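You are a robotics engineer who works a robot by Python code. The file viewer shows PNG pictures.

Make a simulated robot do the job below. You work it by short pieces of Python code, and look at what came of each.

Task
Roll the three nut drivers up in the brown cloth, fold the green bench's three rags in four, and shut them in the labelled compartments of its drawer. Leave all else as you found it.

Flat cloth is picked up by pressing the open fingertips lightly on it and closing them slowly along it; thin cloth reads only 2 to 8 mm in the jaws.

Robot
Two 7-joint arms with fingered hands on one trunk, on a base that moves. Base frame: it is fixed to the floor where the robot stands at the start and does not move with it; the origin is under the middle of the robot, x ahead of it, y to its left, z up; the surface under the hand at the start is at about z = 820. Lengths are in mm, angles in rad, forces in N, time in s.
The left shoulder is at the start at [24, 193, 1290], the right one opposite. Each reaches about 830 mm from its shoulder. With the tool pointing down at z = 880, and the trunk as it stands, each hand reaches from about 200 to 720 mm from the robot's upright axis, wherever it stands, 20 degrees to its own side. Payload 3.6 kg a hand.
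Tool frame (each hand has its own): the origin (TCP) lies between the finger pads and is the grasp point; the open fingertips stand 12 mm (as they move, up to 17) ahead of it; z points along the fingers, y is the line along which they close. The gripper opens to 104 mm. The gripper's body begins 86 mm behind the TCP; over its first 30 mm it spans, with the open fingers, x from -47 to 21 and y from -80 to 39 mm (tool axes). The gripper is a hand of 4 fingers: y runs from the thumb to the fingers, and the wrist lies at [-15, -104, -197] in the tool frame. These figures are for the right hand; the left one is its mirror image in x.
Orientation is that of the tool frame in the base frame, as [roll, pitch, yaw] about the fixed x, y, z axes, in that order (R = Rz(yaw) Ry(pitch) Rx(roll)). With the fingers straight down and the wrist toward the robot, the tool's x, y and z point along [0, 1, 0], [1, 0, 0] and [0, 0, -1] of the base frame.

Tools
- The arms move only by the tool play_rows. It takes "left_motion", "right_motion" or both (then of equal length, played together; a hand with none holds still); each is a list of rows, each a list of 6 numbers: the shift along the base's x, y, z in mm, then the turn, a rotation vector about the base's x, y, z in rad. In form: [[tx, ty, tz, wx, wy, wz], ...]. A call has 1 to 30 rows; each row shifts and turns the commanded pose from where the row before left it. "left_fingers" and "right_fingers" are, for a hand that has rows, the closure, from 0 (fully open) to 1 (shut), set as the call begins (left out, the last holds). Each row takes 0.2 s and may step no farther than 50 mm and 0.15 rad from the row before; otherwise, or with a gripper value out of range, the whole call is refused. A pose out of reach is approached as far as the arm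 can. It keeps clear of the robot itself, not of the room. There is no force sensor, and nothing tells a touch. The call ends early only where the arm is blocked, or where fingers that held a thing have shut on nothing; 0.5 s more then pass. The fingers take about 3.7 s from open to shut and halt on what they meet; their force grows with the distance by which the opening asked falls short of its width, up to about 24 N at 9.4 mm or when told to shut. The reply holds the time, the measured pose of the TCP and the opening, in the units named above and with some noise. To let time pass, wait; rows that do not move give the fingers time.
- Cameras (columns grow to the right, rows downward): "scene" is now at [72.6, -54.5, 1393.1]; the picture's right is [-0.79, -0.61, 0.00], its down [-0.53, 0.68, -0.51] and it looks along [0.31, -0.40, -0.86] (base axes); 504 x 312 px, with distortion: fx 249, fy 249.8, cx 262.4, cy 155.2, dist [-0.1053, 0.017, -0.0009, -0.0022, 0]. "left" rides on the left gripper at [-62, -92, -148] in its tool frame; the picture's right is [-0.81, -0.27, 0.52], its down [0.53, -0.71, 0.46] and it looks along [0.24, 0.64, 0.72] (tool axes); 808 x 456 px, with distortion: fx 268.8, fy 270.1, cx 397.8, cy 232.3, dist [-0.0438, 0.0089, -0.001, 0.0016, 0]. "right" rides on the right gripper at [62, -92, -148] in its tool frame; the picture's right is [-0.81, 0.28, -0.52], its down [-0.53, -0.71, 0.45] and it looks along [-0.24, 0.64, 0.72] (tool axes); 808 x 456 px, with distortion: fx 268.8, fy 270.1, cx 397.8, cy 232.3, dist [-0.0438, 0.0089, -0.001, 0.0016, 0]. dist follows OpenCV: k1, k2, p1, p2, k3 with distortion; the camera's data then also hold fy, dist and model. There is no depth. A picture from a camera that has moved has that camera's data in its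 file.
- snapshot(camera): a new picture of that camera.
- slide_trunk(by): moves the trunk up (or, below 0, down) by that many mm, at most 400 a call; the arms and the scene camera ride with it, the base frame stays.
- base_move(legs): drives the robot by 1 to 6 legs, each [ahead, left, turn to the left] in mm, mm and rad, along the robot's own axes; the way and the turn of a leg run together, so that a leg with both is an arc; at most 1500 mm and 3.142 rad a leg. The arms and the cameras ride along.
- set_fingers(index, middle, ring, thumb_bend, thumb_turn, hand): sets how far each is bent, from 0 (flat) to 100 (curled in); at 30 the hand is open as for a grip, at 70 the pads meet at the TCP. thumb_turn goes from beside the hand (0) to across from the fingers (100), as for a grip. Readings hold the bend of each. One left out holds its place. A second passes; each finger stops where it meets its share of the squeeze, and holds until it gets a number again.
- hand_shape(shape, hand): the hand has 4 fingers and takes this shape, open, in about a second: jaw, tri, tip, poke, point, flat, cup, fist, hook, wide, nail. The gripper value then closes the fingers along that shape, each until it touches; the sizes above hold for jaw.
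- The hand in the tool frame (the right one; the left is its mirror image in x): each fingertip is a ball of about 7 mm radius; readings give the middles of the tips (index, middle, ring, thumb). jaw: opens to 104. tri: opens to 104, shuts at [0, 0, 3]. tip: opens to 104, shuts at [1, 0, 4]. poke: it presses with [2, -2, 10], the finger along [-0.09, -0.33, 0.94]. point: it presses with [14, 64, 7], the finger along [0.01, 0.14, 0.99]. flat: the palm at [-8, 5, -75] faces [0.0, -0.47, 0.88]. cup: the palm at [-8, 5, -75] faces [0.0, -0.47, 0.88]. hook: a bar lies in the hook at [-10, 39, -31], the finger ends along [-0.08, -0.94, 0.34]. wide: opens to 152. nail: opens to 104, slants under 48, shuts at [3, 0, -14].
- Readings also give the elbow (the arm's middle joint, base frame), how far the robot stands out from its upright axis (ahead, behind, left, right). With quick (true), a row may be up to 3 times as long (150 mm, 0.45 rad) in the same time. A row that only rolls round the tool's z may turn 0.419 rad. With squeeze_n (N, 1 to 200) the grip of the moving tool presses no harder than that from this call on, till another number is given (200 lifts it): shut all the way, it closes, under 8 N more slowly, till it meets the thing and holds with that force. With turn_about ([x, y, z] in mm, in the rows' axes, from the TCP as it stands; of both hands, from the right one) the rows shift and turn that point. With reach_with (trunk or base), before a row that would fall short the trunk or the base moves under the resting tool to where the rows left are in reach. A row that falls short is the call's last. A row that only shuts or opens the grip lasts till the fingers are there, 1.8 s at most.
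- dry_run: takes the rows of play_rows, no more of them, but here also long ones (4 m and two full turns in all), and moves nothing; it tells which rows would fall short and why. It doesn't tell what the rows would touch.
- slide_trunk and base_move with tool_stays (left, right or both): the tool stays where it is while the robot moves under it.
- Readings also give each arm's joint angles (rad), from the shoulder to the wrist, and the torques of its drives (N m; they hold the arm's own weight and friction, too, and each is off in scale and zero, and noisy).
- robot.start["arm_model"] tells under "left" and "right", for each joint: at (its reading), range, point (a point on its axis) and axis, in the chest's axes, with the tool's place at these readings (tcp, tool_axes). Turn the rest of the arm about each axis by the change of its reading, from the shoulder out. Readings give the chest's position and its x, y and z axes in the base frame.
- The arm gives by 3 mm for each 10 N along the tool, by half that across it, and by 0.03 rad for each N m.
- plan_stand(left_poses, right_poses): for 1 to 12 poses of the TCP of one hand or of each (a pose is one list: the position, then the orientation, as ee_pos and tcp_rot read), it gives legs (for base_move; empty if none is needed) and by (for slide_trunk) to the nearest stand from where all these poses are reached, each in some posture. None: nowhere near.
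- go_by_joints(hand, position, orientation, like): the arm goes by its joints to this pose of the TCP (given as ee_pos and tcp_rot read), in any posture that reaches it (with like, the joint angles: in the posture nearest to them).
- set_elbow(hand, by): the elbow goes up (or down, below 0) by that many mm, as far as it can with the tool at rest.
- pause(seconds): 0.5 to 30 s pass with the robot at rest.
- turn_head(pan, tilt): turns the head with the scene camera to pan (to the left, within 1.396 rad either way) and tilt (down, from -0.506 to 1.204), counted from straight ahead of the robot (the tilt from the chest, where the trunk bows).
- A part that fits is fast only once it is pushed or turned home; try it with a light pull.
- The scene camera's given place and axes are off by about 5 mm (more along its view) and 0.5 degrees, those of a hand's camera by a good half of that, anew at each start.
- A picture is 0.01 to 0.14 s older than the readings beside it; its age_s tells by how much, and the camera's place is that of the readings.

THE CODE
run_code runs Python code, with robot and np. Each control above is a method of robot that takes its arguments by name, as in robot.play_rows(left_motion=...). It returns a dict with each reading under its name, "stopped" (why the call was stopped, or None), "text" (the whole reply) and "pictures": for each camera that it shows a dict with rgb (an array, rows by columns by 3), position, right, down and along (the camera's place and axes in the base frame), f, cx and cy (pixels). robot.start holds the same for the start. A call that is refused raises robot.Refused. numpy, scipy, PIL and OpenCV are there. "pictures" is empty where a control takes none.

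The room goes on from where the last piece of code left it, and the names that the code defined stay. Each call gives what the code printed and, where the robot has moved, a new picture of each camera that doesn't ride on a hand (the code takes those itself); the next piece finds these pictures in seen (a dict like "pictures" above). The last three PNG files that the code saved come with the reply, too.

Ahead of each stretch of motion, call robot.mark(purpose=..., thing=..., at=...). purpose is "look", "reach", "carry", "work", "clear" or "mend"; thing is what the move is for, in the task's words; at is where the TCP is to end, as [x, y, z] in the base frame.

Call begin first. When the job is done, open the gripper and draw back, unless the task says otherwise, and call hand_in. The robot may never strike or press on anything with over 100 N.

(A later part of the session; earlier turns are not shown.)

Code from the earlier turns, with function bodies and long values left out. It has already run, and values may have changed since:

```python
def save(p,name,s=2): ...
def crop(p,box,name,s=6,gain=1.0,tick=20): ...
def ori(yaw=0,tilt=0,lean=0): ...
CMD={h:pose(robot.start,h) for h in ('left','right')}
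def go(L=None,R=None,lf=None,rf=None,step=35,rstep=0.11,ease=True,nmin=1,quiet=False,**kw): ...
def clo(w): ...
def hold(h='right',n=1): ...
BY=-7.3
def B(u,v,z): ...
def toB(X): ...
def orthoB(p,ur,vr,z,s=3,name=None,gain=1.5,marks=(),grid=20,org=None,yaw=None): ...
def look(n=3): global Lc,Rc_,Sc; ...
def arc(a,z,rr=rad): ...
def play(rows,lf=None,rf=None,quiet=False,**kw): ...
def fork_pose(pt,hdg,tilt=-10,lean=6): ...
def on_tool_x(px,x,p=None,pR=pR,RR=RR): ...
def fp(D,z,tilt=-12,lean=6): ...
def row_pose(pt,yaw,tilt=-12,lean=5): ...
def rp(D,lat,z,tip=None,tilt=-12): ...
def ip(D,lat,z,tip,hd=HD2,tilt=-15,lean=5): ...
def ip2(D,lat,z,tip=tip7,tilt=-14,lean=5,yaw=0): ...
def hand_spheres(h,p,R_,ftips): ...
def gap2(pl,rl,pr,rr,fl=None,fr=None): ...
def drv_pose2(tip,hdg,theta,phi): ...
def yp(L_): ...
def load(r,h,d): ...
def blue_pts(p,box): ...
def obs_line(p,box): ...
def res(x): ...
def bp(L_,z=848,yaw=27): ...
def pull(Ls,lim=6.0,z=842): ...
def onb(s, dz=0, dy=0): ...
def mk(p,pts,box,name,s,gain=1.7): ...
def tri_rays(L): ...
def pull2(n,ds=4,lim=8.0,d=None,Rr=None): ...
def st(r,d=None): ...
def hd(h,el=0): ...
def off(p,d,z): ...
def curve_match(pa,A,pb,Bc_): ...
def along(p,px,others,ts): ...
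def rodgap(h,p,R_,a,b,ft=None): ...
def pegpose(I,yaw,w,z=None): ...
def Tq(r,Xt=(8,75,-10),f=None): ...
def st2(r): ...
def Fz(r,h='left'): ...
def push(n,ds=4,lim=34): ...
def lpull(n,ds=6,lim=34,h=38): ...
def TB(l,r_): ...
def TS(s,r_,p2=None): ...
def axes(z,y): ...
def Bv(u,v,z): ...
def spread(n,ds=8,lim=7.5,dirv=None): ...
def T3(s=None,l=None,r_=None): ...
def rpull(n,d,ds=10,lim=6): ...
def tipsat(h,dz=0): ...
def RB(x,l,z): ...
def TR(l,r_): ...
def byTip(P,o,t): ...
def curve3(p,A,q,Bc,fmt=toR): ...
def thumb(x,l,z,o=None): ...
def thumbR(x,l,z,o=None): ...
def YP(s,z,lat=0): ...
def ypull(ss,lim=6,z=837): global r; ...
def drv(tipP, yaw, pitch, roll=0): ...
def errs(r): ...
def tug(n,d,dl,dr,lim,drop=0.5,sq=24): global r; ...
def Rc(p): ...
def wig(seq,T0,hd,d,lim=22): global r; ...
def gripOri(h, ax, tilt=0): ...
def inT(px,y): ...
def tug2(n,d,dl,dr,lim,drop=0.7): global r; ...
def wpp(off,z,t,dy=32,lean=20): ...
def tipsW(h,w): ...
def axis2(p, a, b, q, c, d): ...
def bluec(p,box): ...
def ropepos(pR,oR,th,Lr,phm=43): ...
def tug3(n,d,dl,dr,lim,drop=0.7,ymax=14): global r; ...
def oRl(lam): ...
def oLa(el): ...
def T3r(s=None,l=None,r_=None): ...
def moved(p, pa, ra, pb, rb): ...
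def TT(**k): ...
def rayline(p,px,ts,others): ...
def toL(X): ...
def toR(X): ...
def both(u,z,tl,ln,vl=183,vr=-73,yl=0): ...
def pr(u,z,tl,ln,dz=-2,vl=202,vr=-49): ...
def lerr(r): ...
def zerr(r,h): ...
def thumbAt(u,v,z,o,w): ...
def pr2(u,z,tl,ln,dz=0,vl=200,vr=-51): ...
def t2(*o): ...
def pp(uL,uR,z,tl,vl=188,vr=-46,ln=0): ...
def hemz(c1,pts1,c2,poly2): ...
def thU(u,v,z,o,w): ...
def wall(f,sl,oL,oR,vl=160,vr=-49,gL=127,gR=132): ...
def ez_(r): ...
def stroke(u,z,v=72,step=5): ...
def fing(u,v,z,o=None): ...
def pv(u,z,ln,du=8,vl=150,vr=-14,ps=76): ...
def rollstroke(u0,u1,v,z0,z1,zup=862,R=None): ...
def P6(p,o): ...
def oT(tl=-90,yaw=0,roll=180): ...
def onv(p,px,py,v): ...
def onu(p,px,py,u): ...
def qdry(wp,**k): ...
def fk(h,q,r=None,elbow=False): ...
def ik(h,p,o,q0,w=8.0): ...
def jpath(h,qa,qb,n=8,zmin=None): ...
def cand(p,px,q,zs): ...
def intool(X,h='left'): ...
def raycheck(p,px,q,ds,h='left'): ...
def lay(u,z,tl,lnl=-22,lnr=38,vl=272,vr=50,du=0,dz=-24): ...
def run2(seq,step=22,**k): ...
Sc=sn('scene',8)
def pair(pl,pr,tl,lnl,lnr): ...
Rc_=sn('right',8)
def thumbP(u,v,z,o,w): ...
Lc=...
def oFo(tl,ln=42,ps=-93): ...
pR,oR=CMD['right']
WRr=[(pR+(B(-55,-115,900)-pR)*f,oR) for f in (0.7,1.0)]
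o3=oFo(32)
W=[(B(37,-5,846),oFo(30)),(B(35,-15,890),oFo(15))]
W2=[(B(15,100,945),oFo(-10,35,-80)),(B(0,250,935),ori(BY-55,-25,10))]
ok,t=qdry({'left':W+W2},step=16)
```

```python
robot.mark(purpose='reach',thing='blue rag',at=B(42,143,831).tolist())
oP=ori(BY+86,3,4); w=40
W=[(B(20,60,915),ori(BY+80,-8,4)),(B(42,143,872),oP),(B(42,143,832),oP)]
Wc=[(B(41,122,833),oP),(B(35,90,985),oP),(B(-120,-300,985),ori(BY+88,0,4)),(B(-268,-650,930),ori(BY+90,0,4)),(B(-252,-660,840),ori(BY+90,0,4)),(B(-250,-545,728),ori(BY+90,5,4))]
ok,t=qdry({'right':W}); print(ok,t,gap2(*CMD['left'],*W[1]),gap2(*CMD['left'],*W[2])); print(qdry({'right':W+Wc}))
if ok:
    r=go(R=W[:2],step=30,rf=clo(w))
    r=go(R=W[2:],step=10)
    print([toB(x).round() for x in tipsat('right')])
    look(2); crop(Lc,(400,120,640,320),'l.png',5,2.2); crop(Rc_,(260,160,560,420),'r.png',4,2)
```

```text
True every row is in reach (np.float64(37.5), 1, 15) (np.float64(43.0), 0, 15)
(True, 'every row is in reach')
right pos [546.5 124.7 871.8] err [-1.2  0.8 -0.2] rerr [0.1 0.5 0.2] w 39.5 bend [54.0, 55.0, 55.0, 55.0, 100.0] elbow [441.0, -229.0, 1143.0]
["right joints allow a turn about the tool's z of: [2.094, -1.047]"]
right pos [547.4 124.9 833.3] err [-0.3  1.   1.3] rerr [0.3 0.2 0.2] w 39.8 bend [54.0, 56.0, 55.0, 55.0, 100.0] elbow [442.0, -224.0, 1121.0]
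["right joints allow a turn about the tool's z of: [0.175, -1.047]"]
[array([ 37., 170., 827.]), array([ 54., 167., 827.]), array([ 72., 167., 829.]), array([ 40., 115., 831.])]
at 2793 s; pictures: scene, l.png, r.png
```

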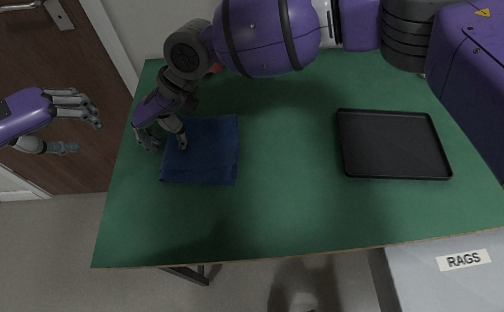

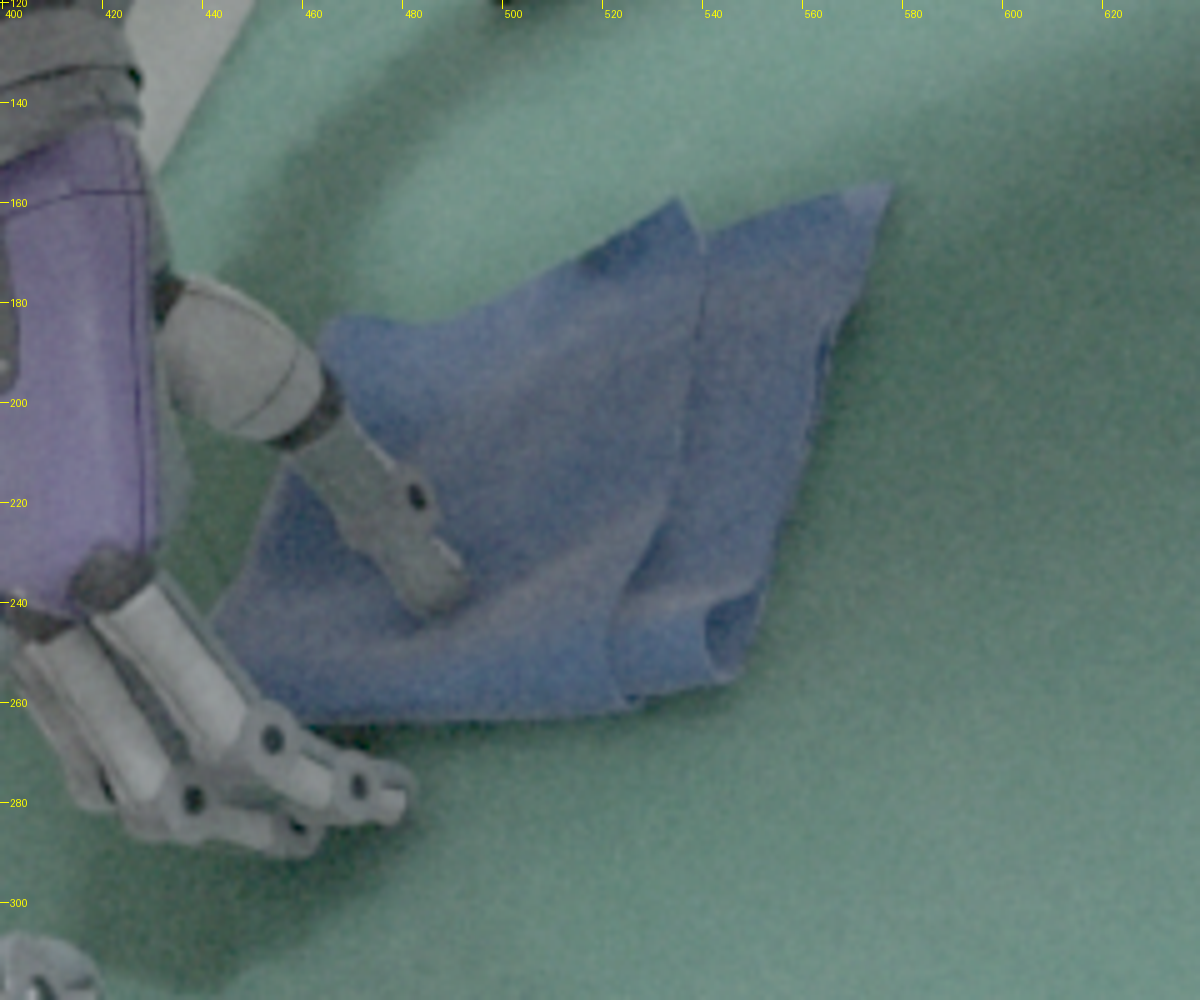

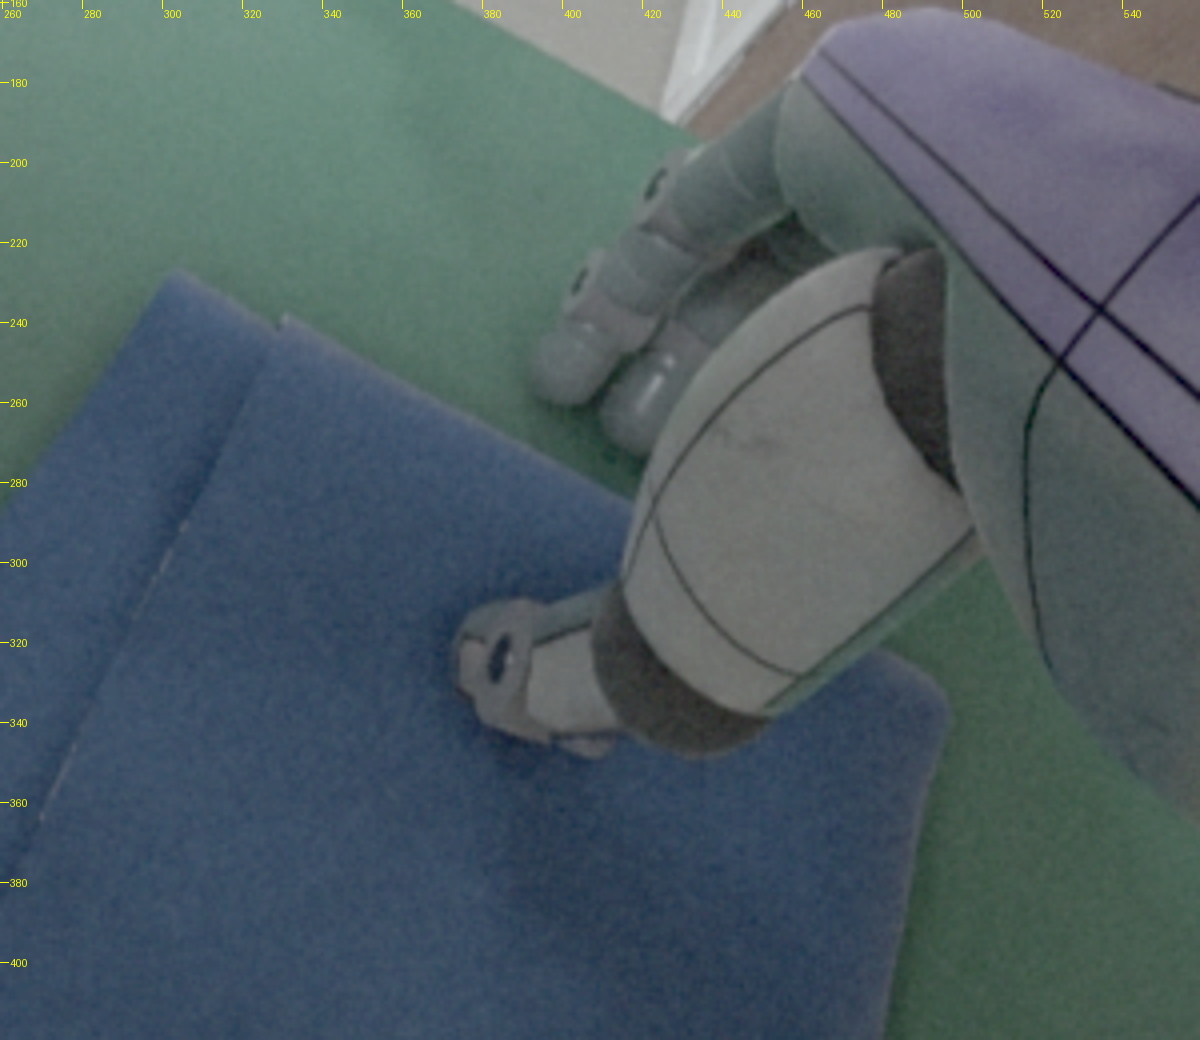

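```python
r=go(R=[(B(41,126,832),oP)],rf=1.0,nmin=8,ease=False,squeeze_n=18)
r=play(hold('right',3))
print(r['right_fingertips'])
look(2); crop(Lc,(400,120,640,320),'l.png',5,2.2); crop(Rc_,(260,160,560,420),'r.png',4,2)
```

```text
right pos [544.5 110.2 834.4] err [-0.1  3.   2.4] rerr [0.4 0.2 0.2] w 0.0 bend [67.0, 70.0, 72.0, 70.0, 100.0] elbow [440.0, -240.0, 1123.0]
["right joints allow a turn about the tool's z of: [0.175, -1.222]"]
right pos [544.6 109.4 834.4] err [0.  2.2 2.4] rerr [0.3 0.2 0.2] w 0.0 bend [67.0, 70.0, 72.0, 70.0, 100.0] elbow [440.0, -240.0, 1123.0]
["right joints allow a turn about the tool's z of: [0.175, -1.222]"]
[[6.5, 5.2, 4.1], [-11.6, 4.9, 3.1], [-27.7, -0.2, 0.6], [-0.1, -8.9, 3.1]]
at 2796 s; pictures: scene, l.png, r.png
```

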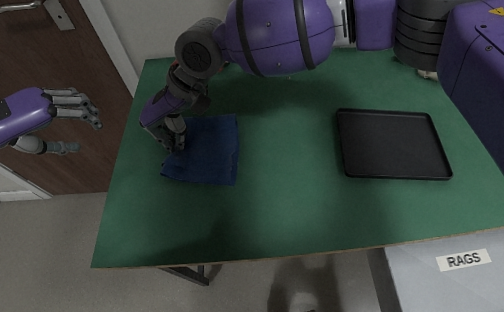

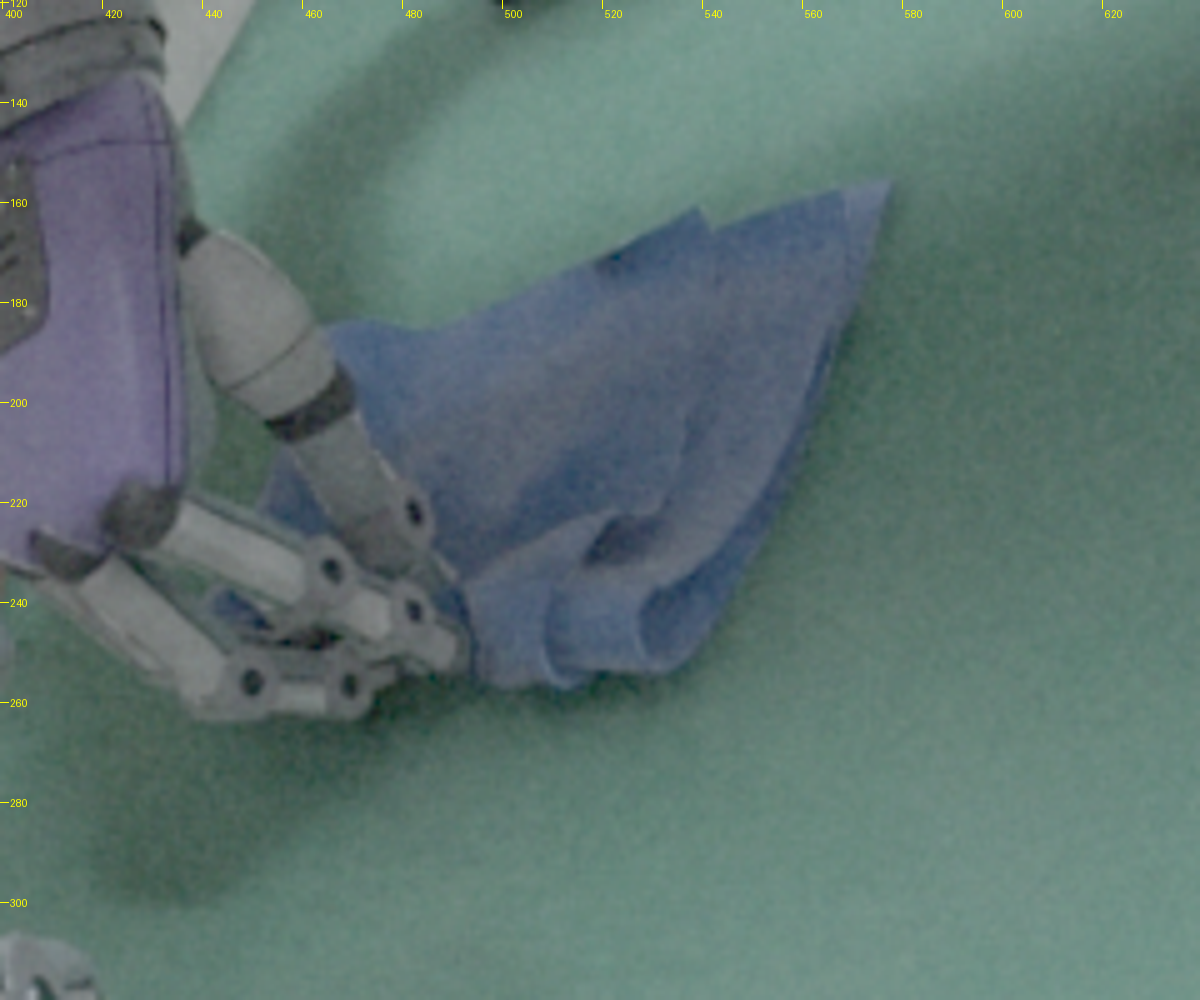

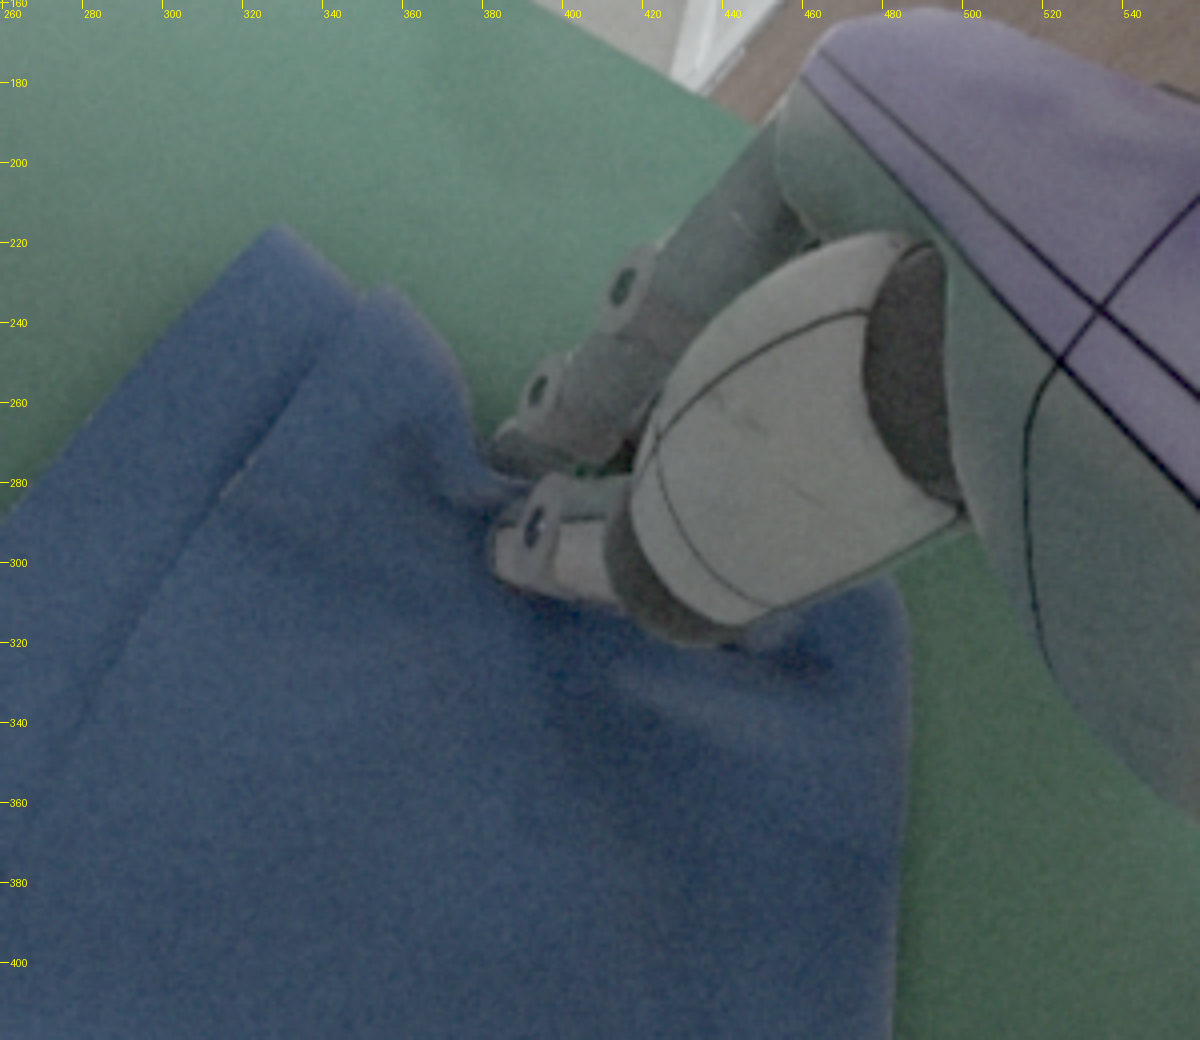

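```python
robot.mark(purpose='carry',thing='blue rag',at=B(-250,-545,728).tolist())
r=go(R=[(B(41,116,878),oP)],step=8)
print(r['right_fingertips'])
look(2); crop(Lc,(400,100,640,320),'l.png',5,2.2); crop(Sc,(120,80,270,210),'s.png',8,2)
```

```text
right pos [543.   97.4 877.7] err [-0.3  0.1 -0.3] rerr [0.2 0.4 0.2] w 0.0 bend [67.0, 71.0, 72.0, 70.0, 100.0] elbow [437.0, -256.0, 1150.0]
["right joints allow a turn about the tool's z of: [2.443, -1.396]"]
[[6.2, 5.2, 4.3], [-11.3, 4.4, 4.2], [-27.7, -0.2, 0.6], [-0.4, -9.3, 4.3]]
at 2798 s; pictures: scene, l.png, s.png
```

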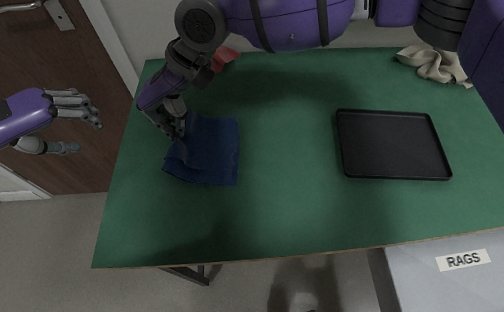

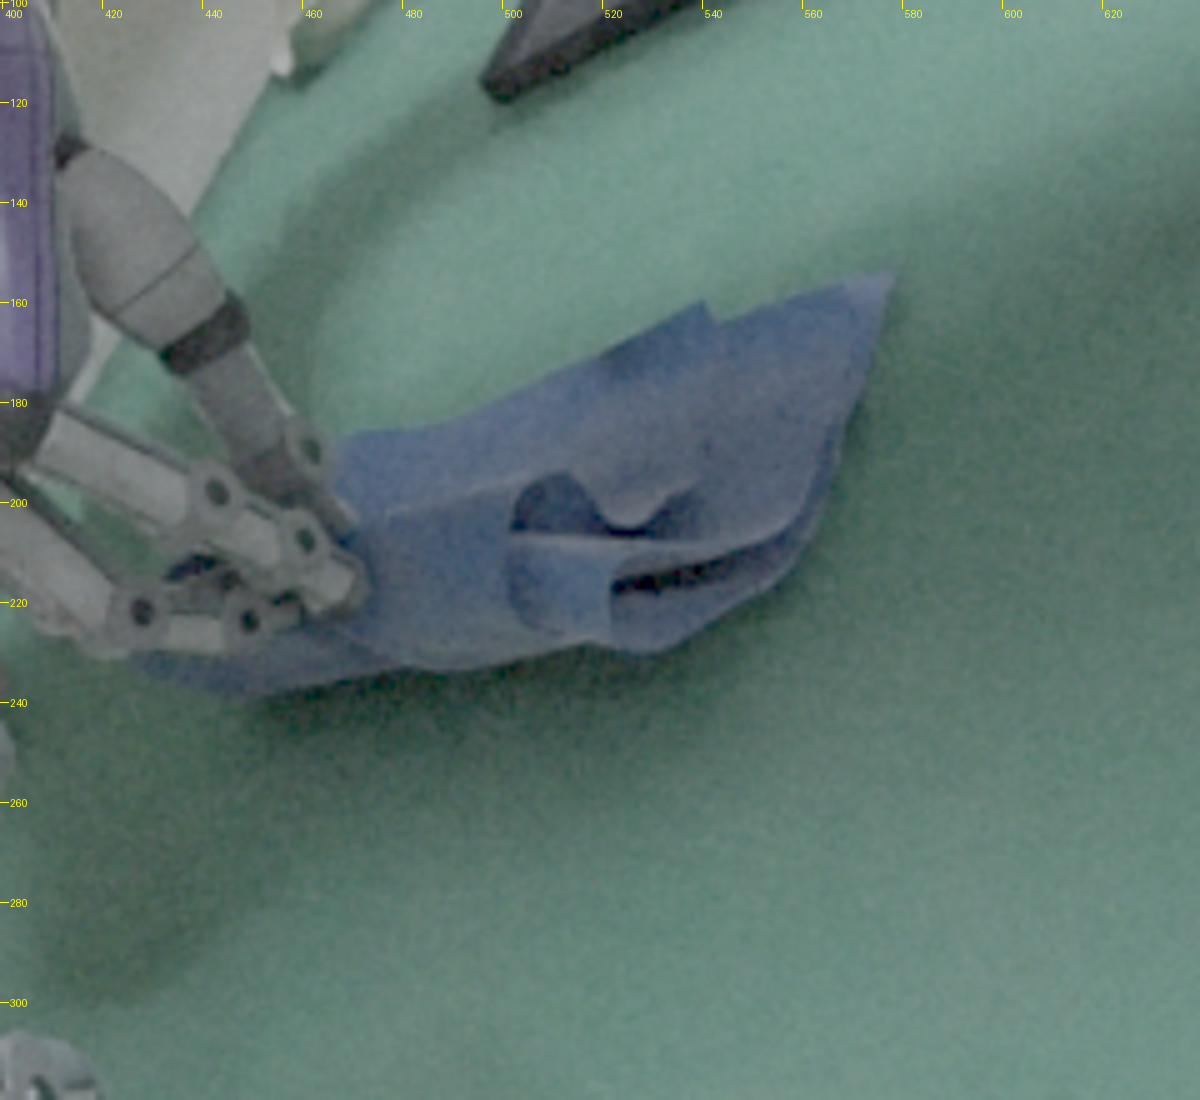

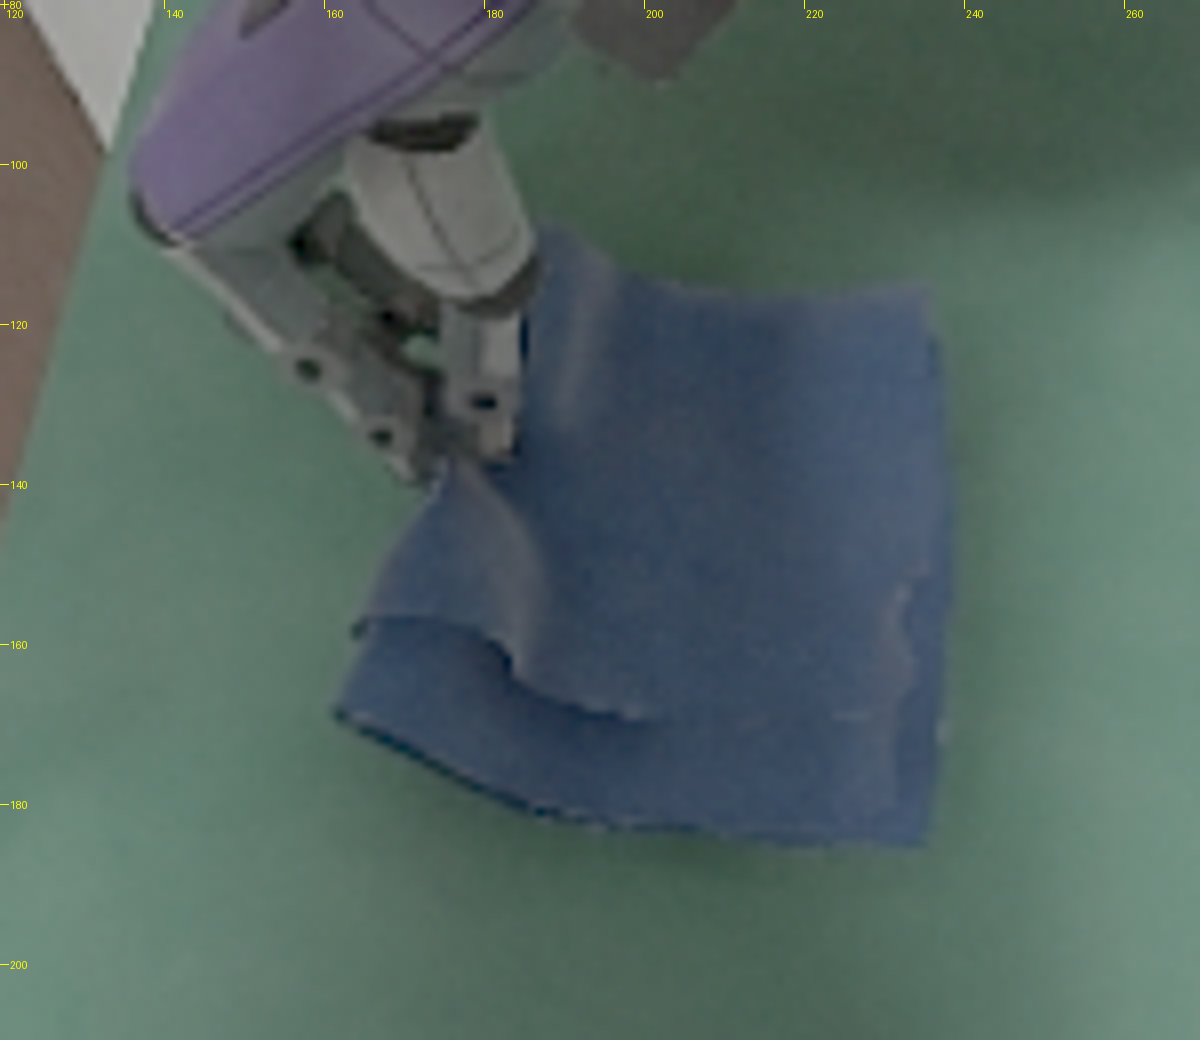

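```python
r=go(R=[(B(41,92,925),oP)],step=10)
look(1); crop(Lc,(400,60,640,280),'l0.png',5,2.2)
r=go(R=[(B(38,60,975),oP)],step=12)
print(r['right_fingertips'])
look(2); crop(Lc,(380,20,640,280),'l.png',4,2.2); crop(Sc,(120,50,290,210),'s.png',7,2)
```

```text
right pos [540.2  73.2 924.4] err [-0.1 -0.2 -0.6] rerr [0.2 0.4 0.1] w 0.0 bend [67.0, 71.0, 72.0, 70.0, 100.0] elbow [428.0, -282.0, 1177.0]
["right joints allow a turn about the tool's z of: [2.793, -1.571]"]
right pos [532.8  41.9 974.5] err [-0.4 -0.2 -0.5] rerr [0.3 0.4 0.1] w 0.0 bend [67.0, 71.0, 72.0, 70.0, 100.0] elbow [413.0, -314.0, 1196.0]
["right joints allow a turn about the tool's z of: [3.491, -1.92]"]
[[6.2, 5.2, 4.3], [-11.3, 4.4, 4.2], [-27.7, -0.2, 0.6], [-0.4, -9.3, 4.3]]
at 2803 s; pictures: scene, l0.png, l.png, s.png
```

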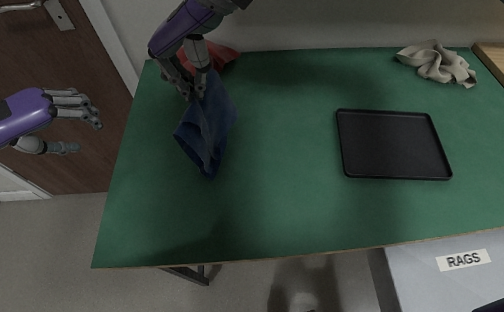

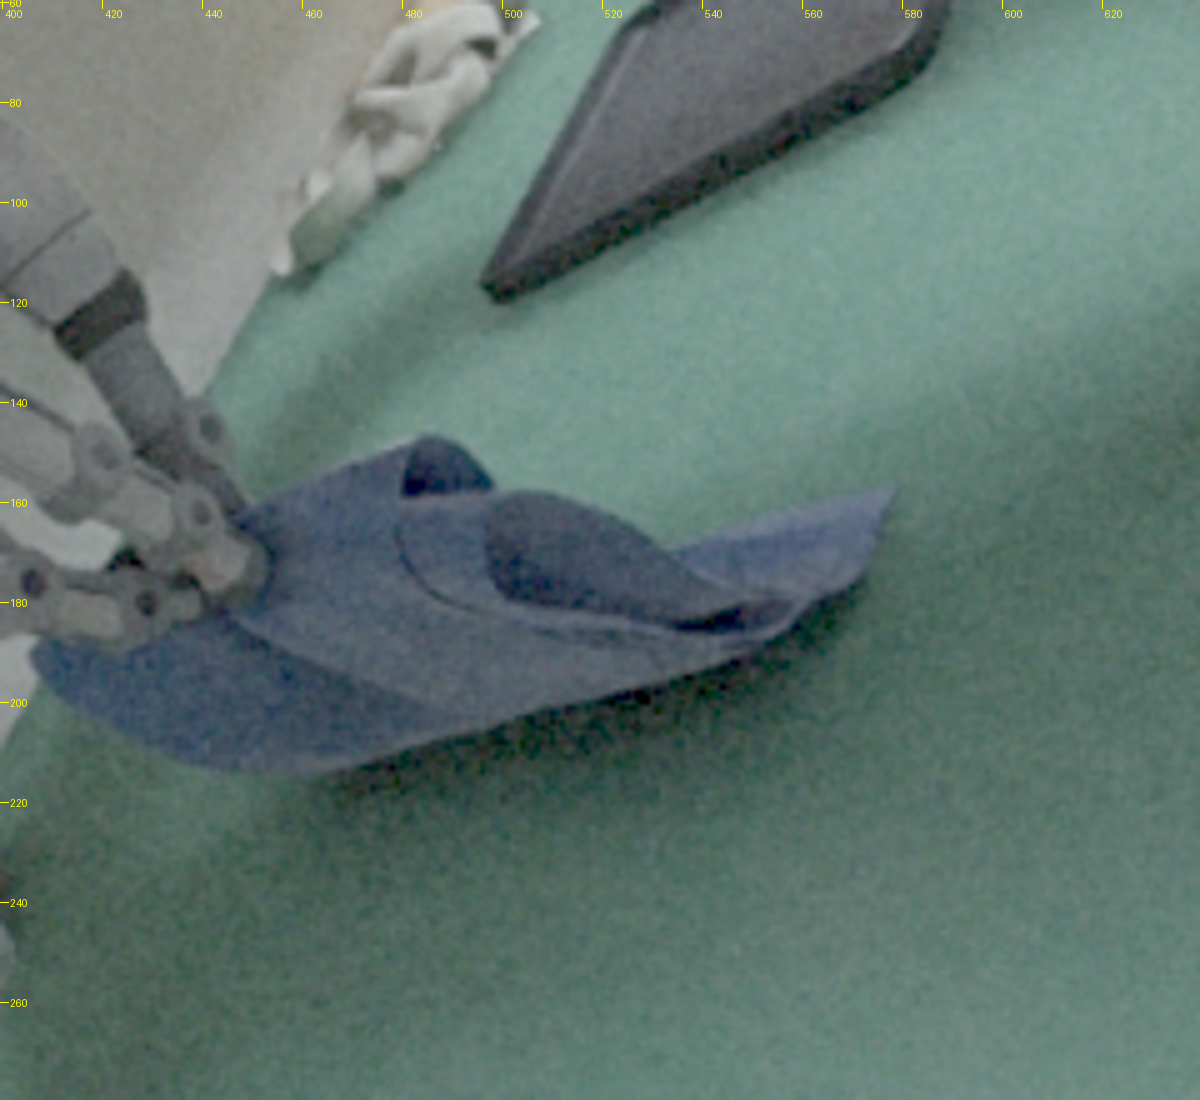

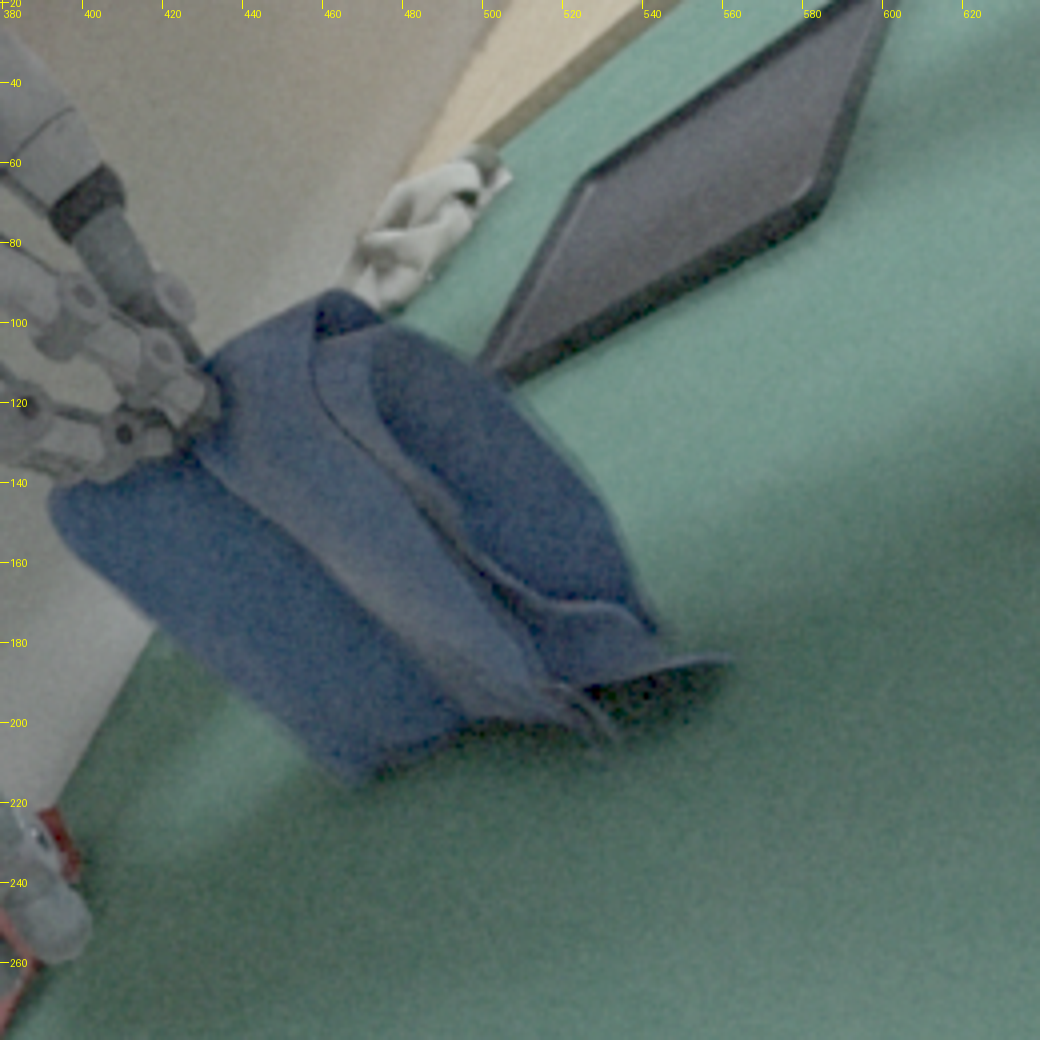

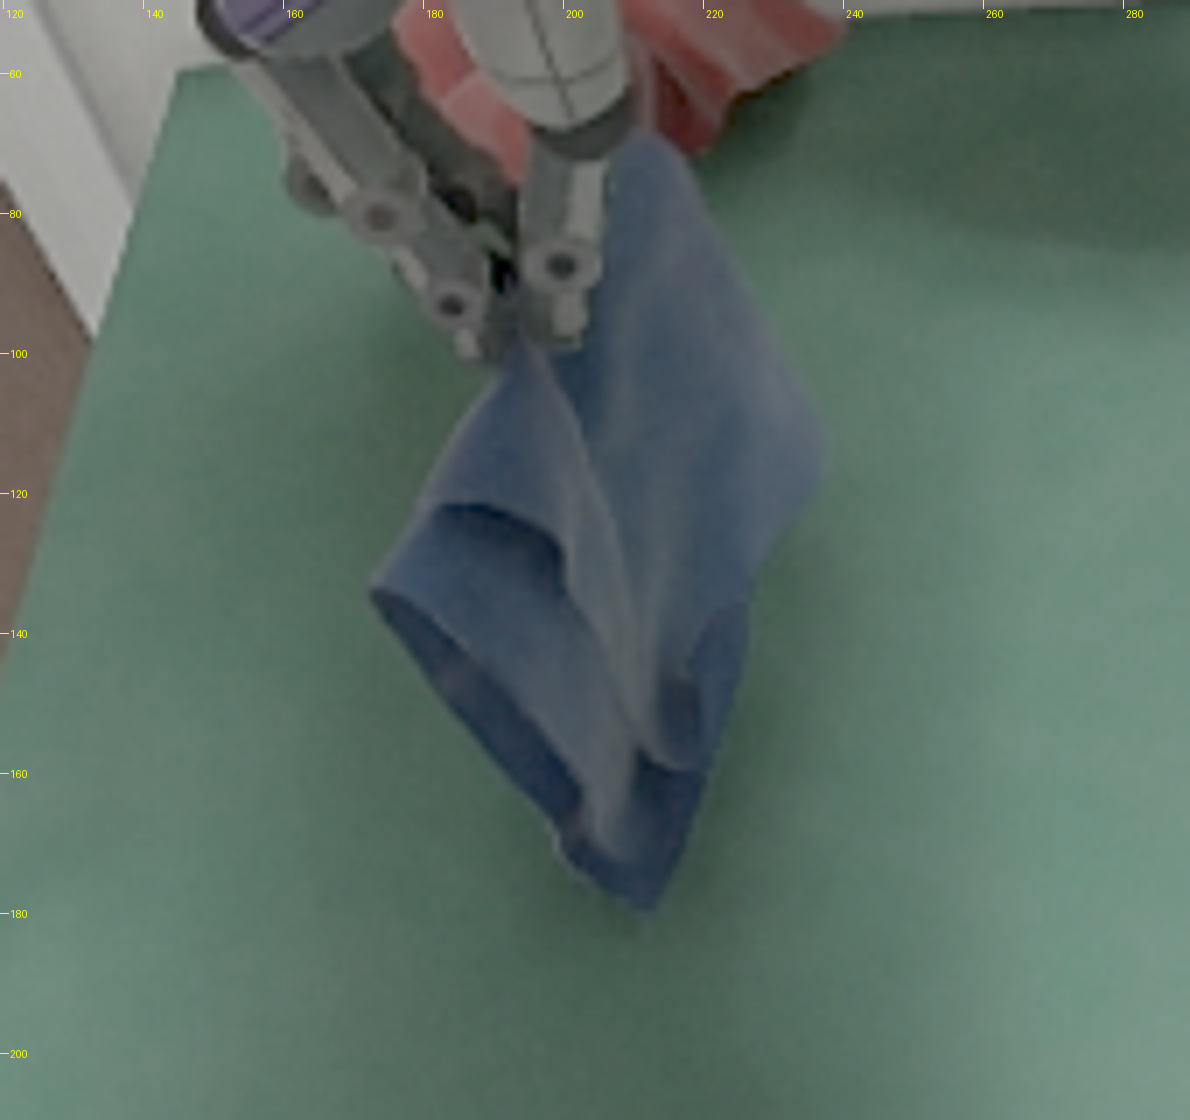

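```python
o90=ori(BY+90,0,4)
W=[(B(10,-200,1005),ori(BY+88,0,4)),(B(-90,-520,1005),o90),(B(-235,-700,1000),o90),(B(-272,-735,935),o90)]
W2=[(B(-270,-670,880),o90),(B(-262,-605,815),o90),(B(-252,-555,760),o90),(B(-250,-525,728),ori(BY+90,8,4))]
ok,t=qdry({'right':W+W2},step=30); print(ok,t)
if ok:
    r=go(R=W,step=30)
    r=go(R=W2[:1],step=16)
    look(2); save(Rc_,'r.png',2)
```

```text
False right hand would fall short: row 16, 17, 18 (row 16: joint 5, 6 at its end (1 is at the shoulder); short by 13.0 mm and 0.0 rad; another posture of the arm reaches the last pose; with reach_with the r
at 2803 s; pictures: scene
```

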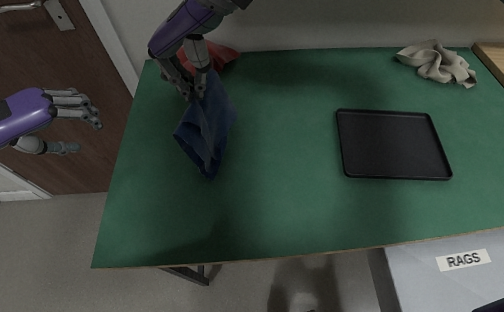

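```python
best=None
for ps,tl,ln,vv,zz in ((90,20,4,-725,935),(80,20,4,-725,935),(70,15,4,-725,935),(90,30,-10,-720,930),(90,15,-15,-720,930),(65,25,-10,-720,930)):
    oo=ori(BY+ps,tl,ln)
    W=[(B(10,-200,1005),ori(BY+86,0,4)),(B(-90,-500,1005),ori(BY+(ps+86)/2,tl/2,ln/2)),(B(-235,-680,995),oo),(B(-272,vv,zz),oo)]
    W2=[(B(-270,-665,875),ori(BY+(ps+90)/2,tl*.7,ln*.5+2)),(B(-262,-605,815),ori(BY+90,8,4)),(B(-252,-555,760),ori(BY+90,8,4)),(B(-250,-525,728),ori(BY+90,8,4))]
    ok,t=qdry({'right':W+W2},step=30); print(ps,tl,ln,ok,t)
    if ok: best=(W,W2); break
if best:
    r=go(R=W,step=30)
    r=go(R=W2[:1],step=16)
    look(2); save(Rc_,'r.png',2)
```

```text
90 20 4 True every row is in reach
right pos [ 125.  -697.9  934.5] err [-1.  -0.7 -0.5] rerr [0.2 0.5 0.2] w 0.0 bend [67.0, 71.0, 72.0, 70.0, 100.0] elbow [15.0, -479.0, 1183.0]
["right joints allow a turn about the tool's z of: [2.618, -0.873]"]
right pos [ 135.6 -638.4  874.5] err [ 0.  -0.5 -0.5] rerr [-0.   0.4  0.2] w 0.0 bend [67.0, 71.0, 72.0, 70.0, 100.0] elbow [-6.0, -472.0, 1172.0]
["right joints allow a turn about the tool's z of: [2.618, -1.222]"]
at 2814 s; pictures: scene, r.png
```

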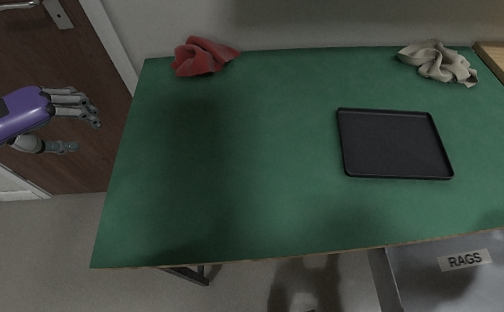

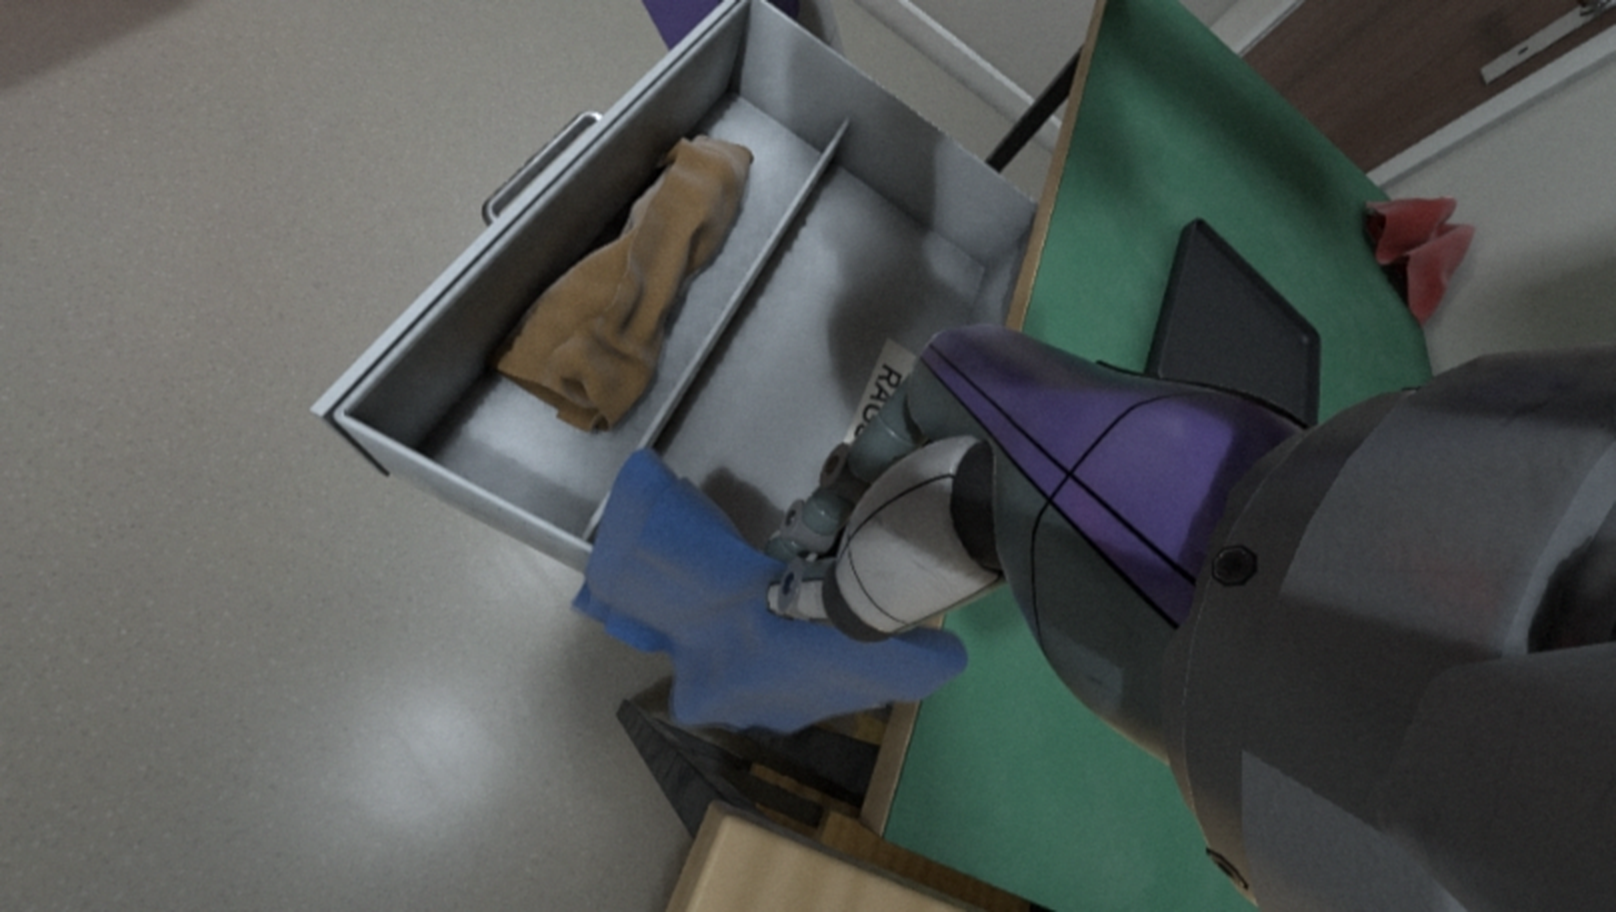

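```python
r=go(R=W2[1:3],step=14)
look(2); save(Rc_,'r.png',2)
```

```text
right pos [ 167.3 -531.1  759.2] err [-0.1 -0.  -0.8] rerr [-0.1  0.2  0.2] w 0.0 bend [67.0, 71.0, 72.0, 70.0, 100.0] elbow [2.0, -478.0, 1147.0]
["right joints allow a turn about the tool's z of: [2.443, -1.92]"]
at 2817 s; pictures: scene, r.png
```

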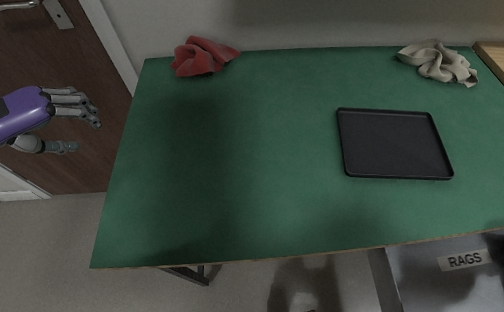

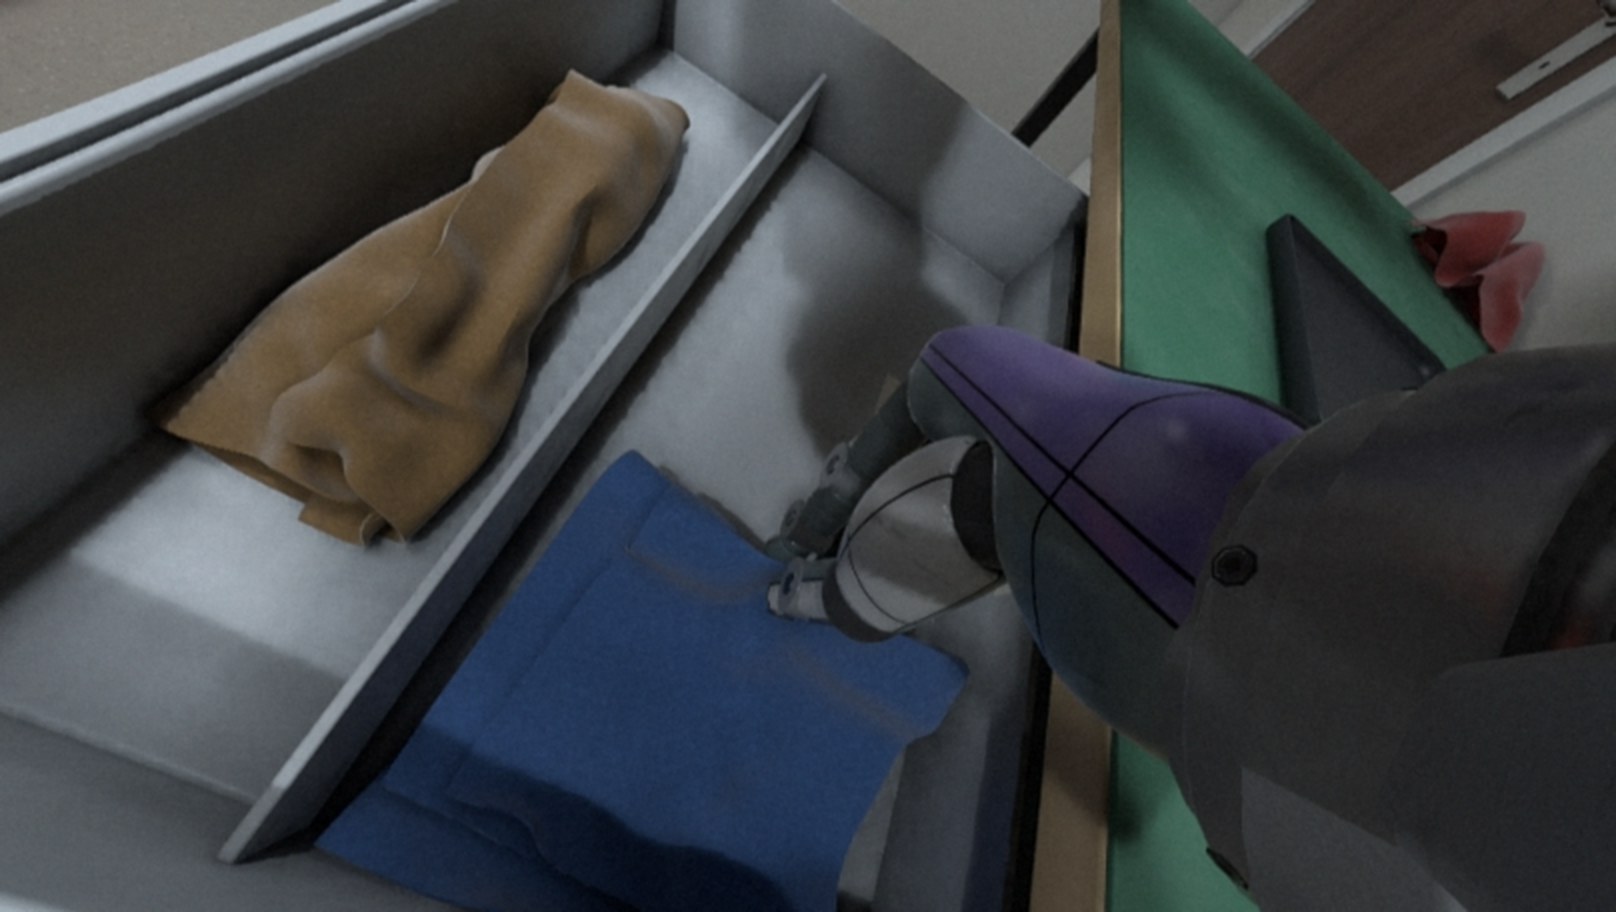

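```python
oE=ori(BY+90,8,4)
r=go(R=[(B(-248,-532,724),oE)],step=8)
robot.mark(purpose='clear',thing='blue rag',at=B(-262,-470,860).tolist())
r=go(R=[(B(-248,-524,728),oE)],rf=clo(24),nmin=6)
r=go(R=[(B(-250,-505,745),oE),(B(-262,-480,860),ori(BY+88,5,4))],step=20,rf=clo(40))
look(2); save(Rc_,'r.png',2); orthoB(Rc_,(-380,-140),(-710,-440),712,4,'o.png')
```

```text
right pos [ 173.9 -509.1  723.2] err [-0.4 -0.3 -0.8] rerr [-0.1  0.2  0.2] w 0.0 bend [67.0, 71.0, 72.0, 70.0, 100.0] elbow [15.0, -484.0, 1134.0]
["right joints allow a turn about the tool's z of: [2.443, -2.094]"]
right pos [ 174.8 -501.5  727.4] err [-0.5 -0.7 -0.6] rerr [-0.1  0.2  0.2] w 24.4 bend [61.0, 60.0, 61.0, 61.0, 100.0] elbow [12.0, -482.0, 1138.0]
["right joints allow a turn about the tool's z of: [2.443, -2.269]"]
right pos [ 166.6 -455.7  859.4] err [-0.4 -0.3 -0.6] rerr [-0.1  0.2  0.5] w 38.9 bend [55.0, 54.0, 55.0, 55.0, 100.0] elbow [-55.0, -438.0, 1189.0]
["right joints allow a turn about the tool's z of: [1.047, -2.094]"]
at 2823 s; pictures: scene, r.png, o.png
```

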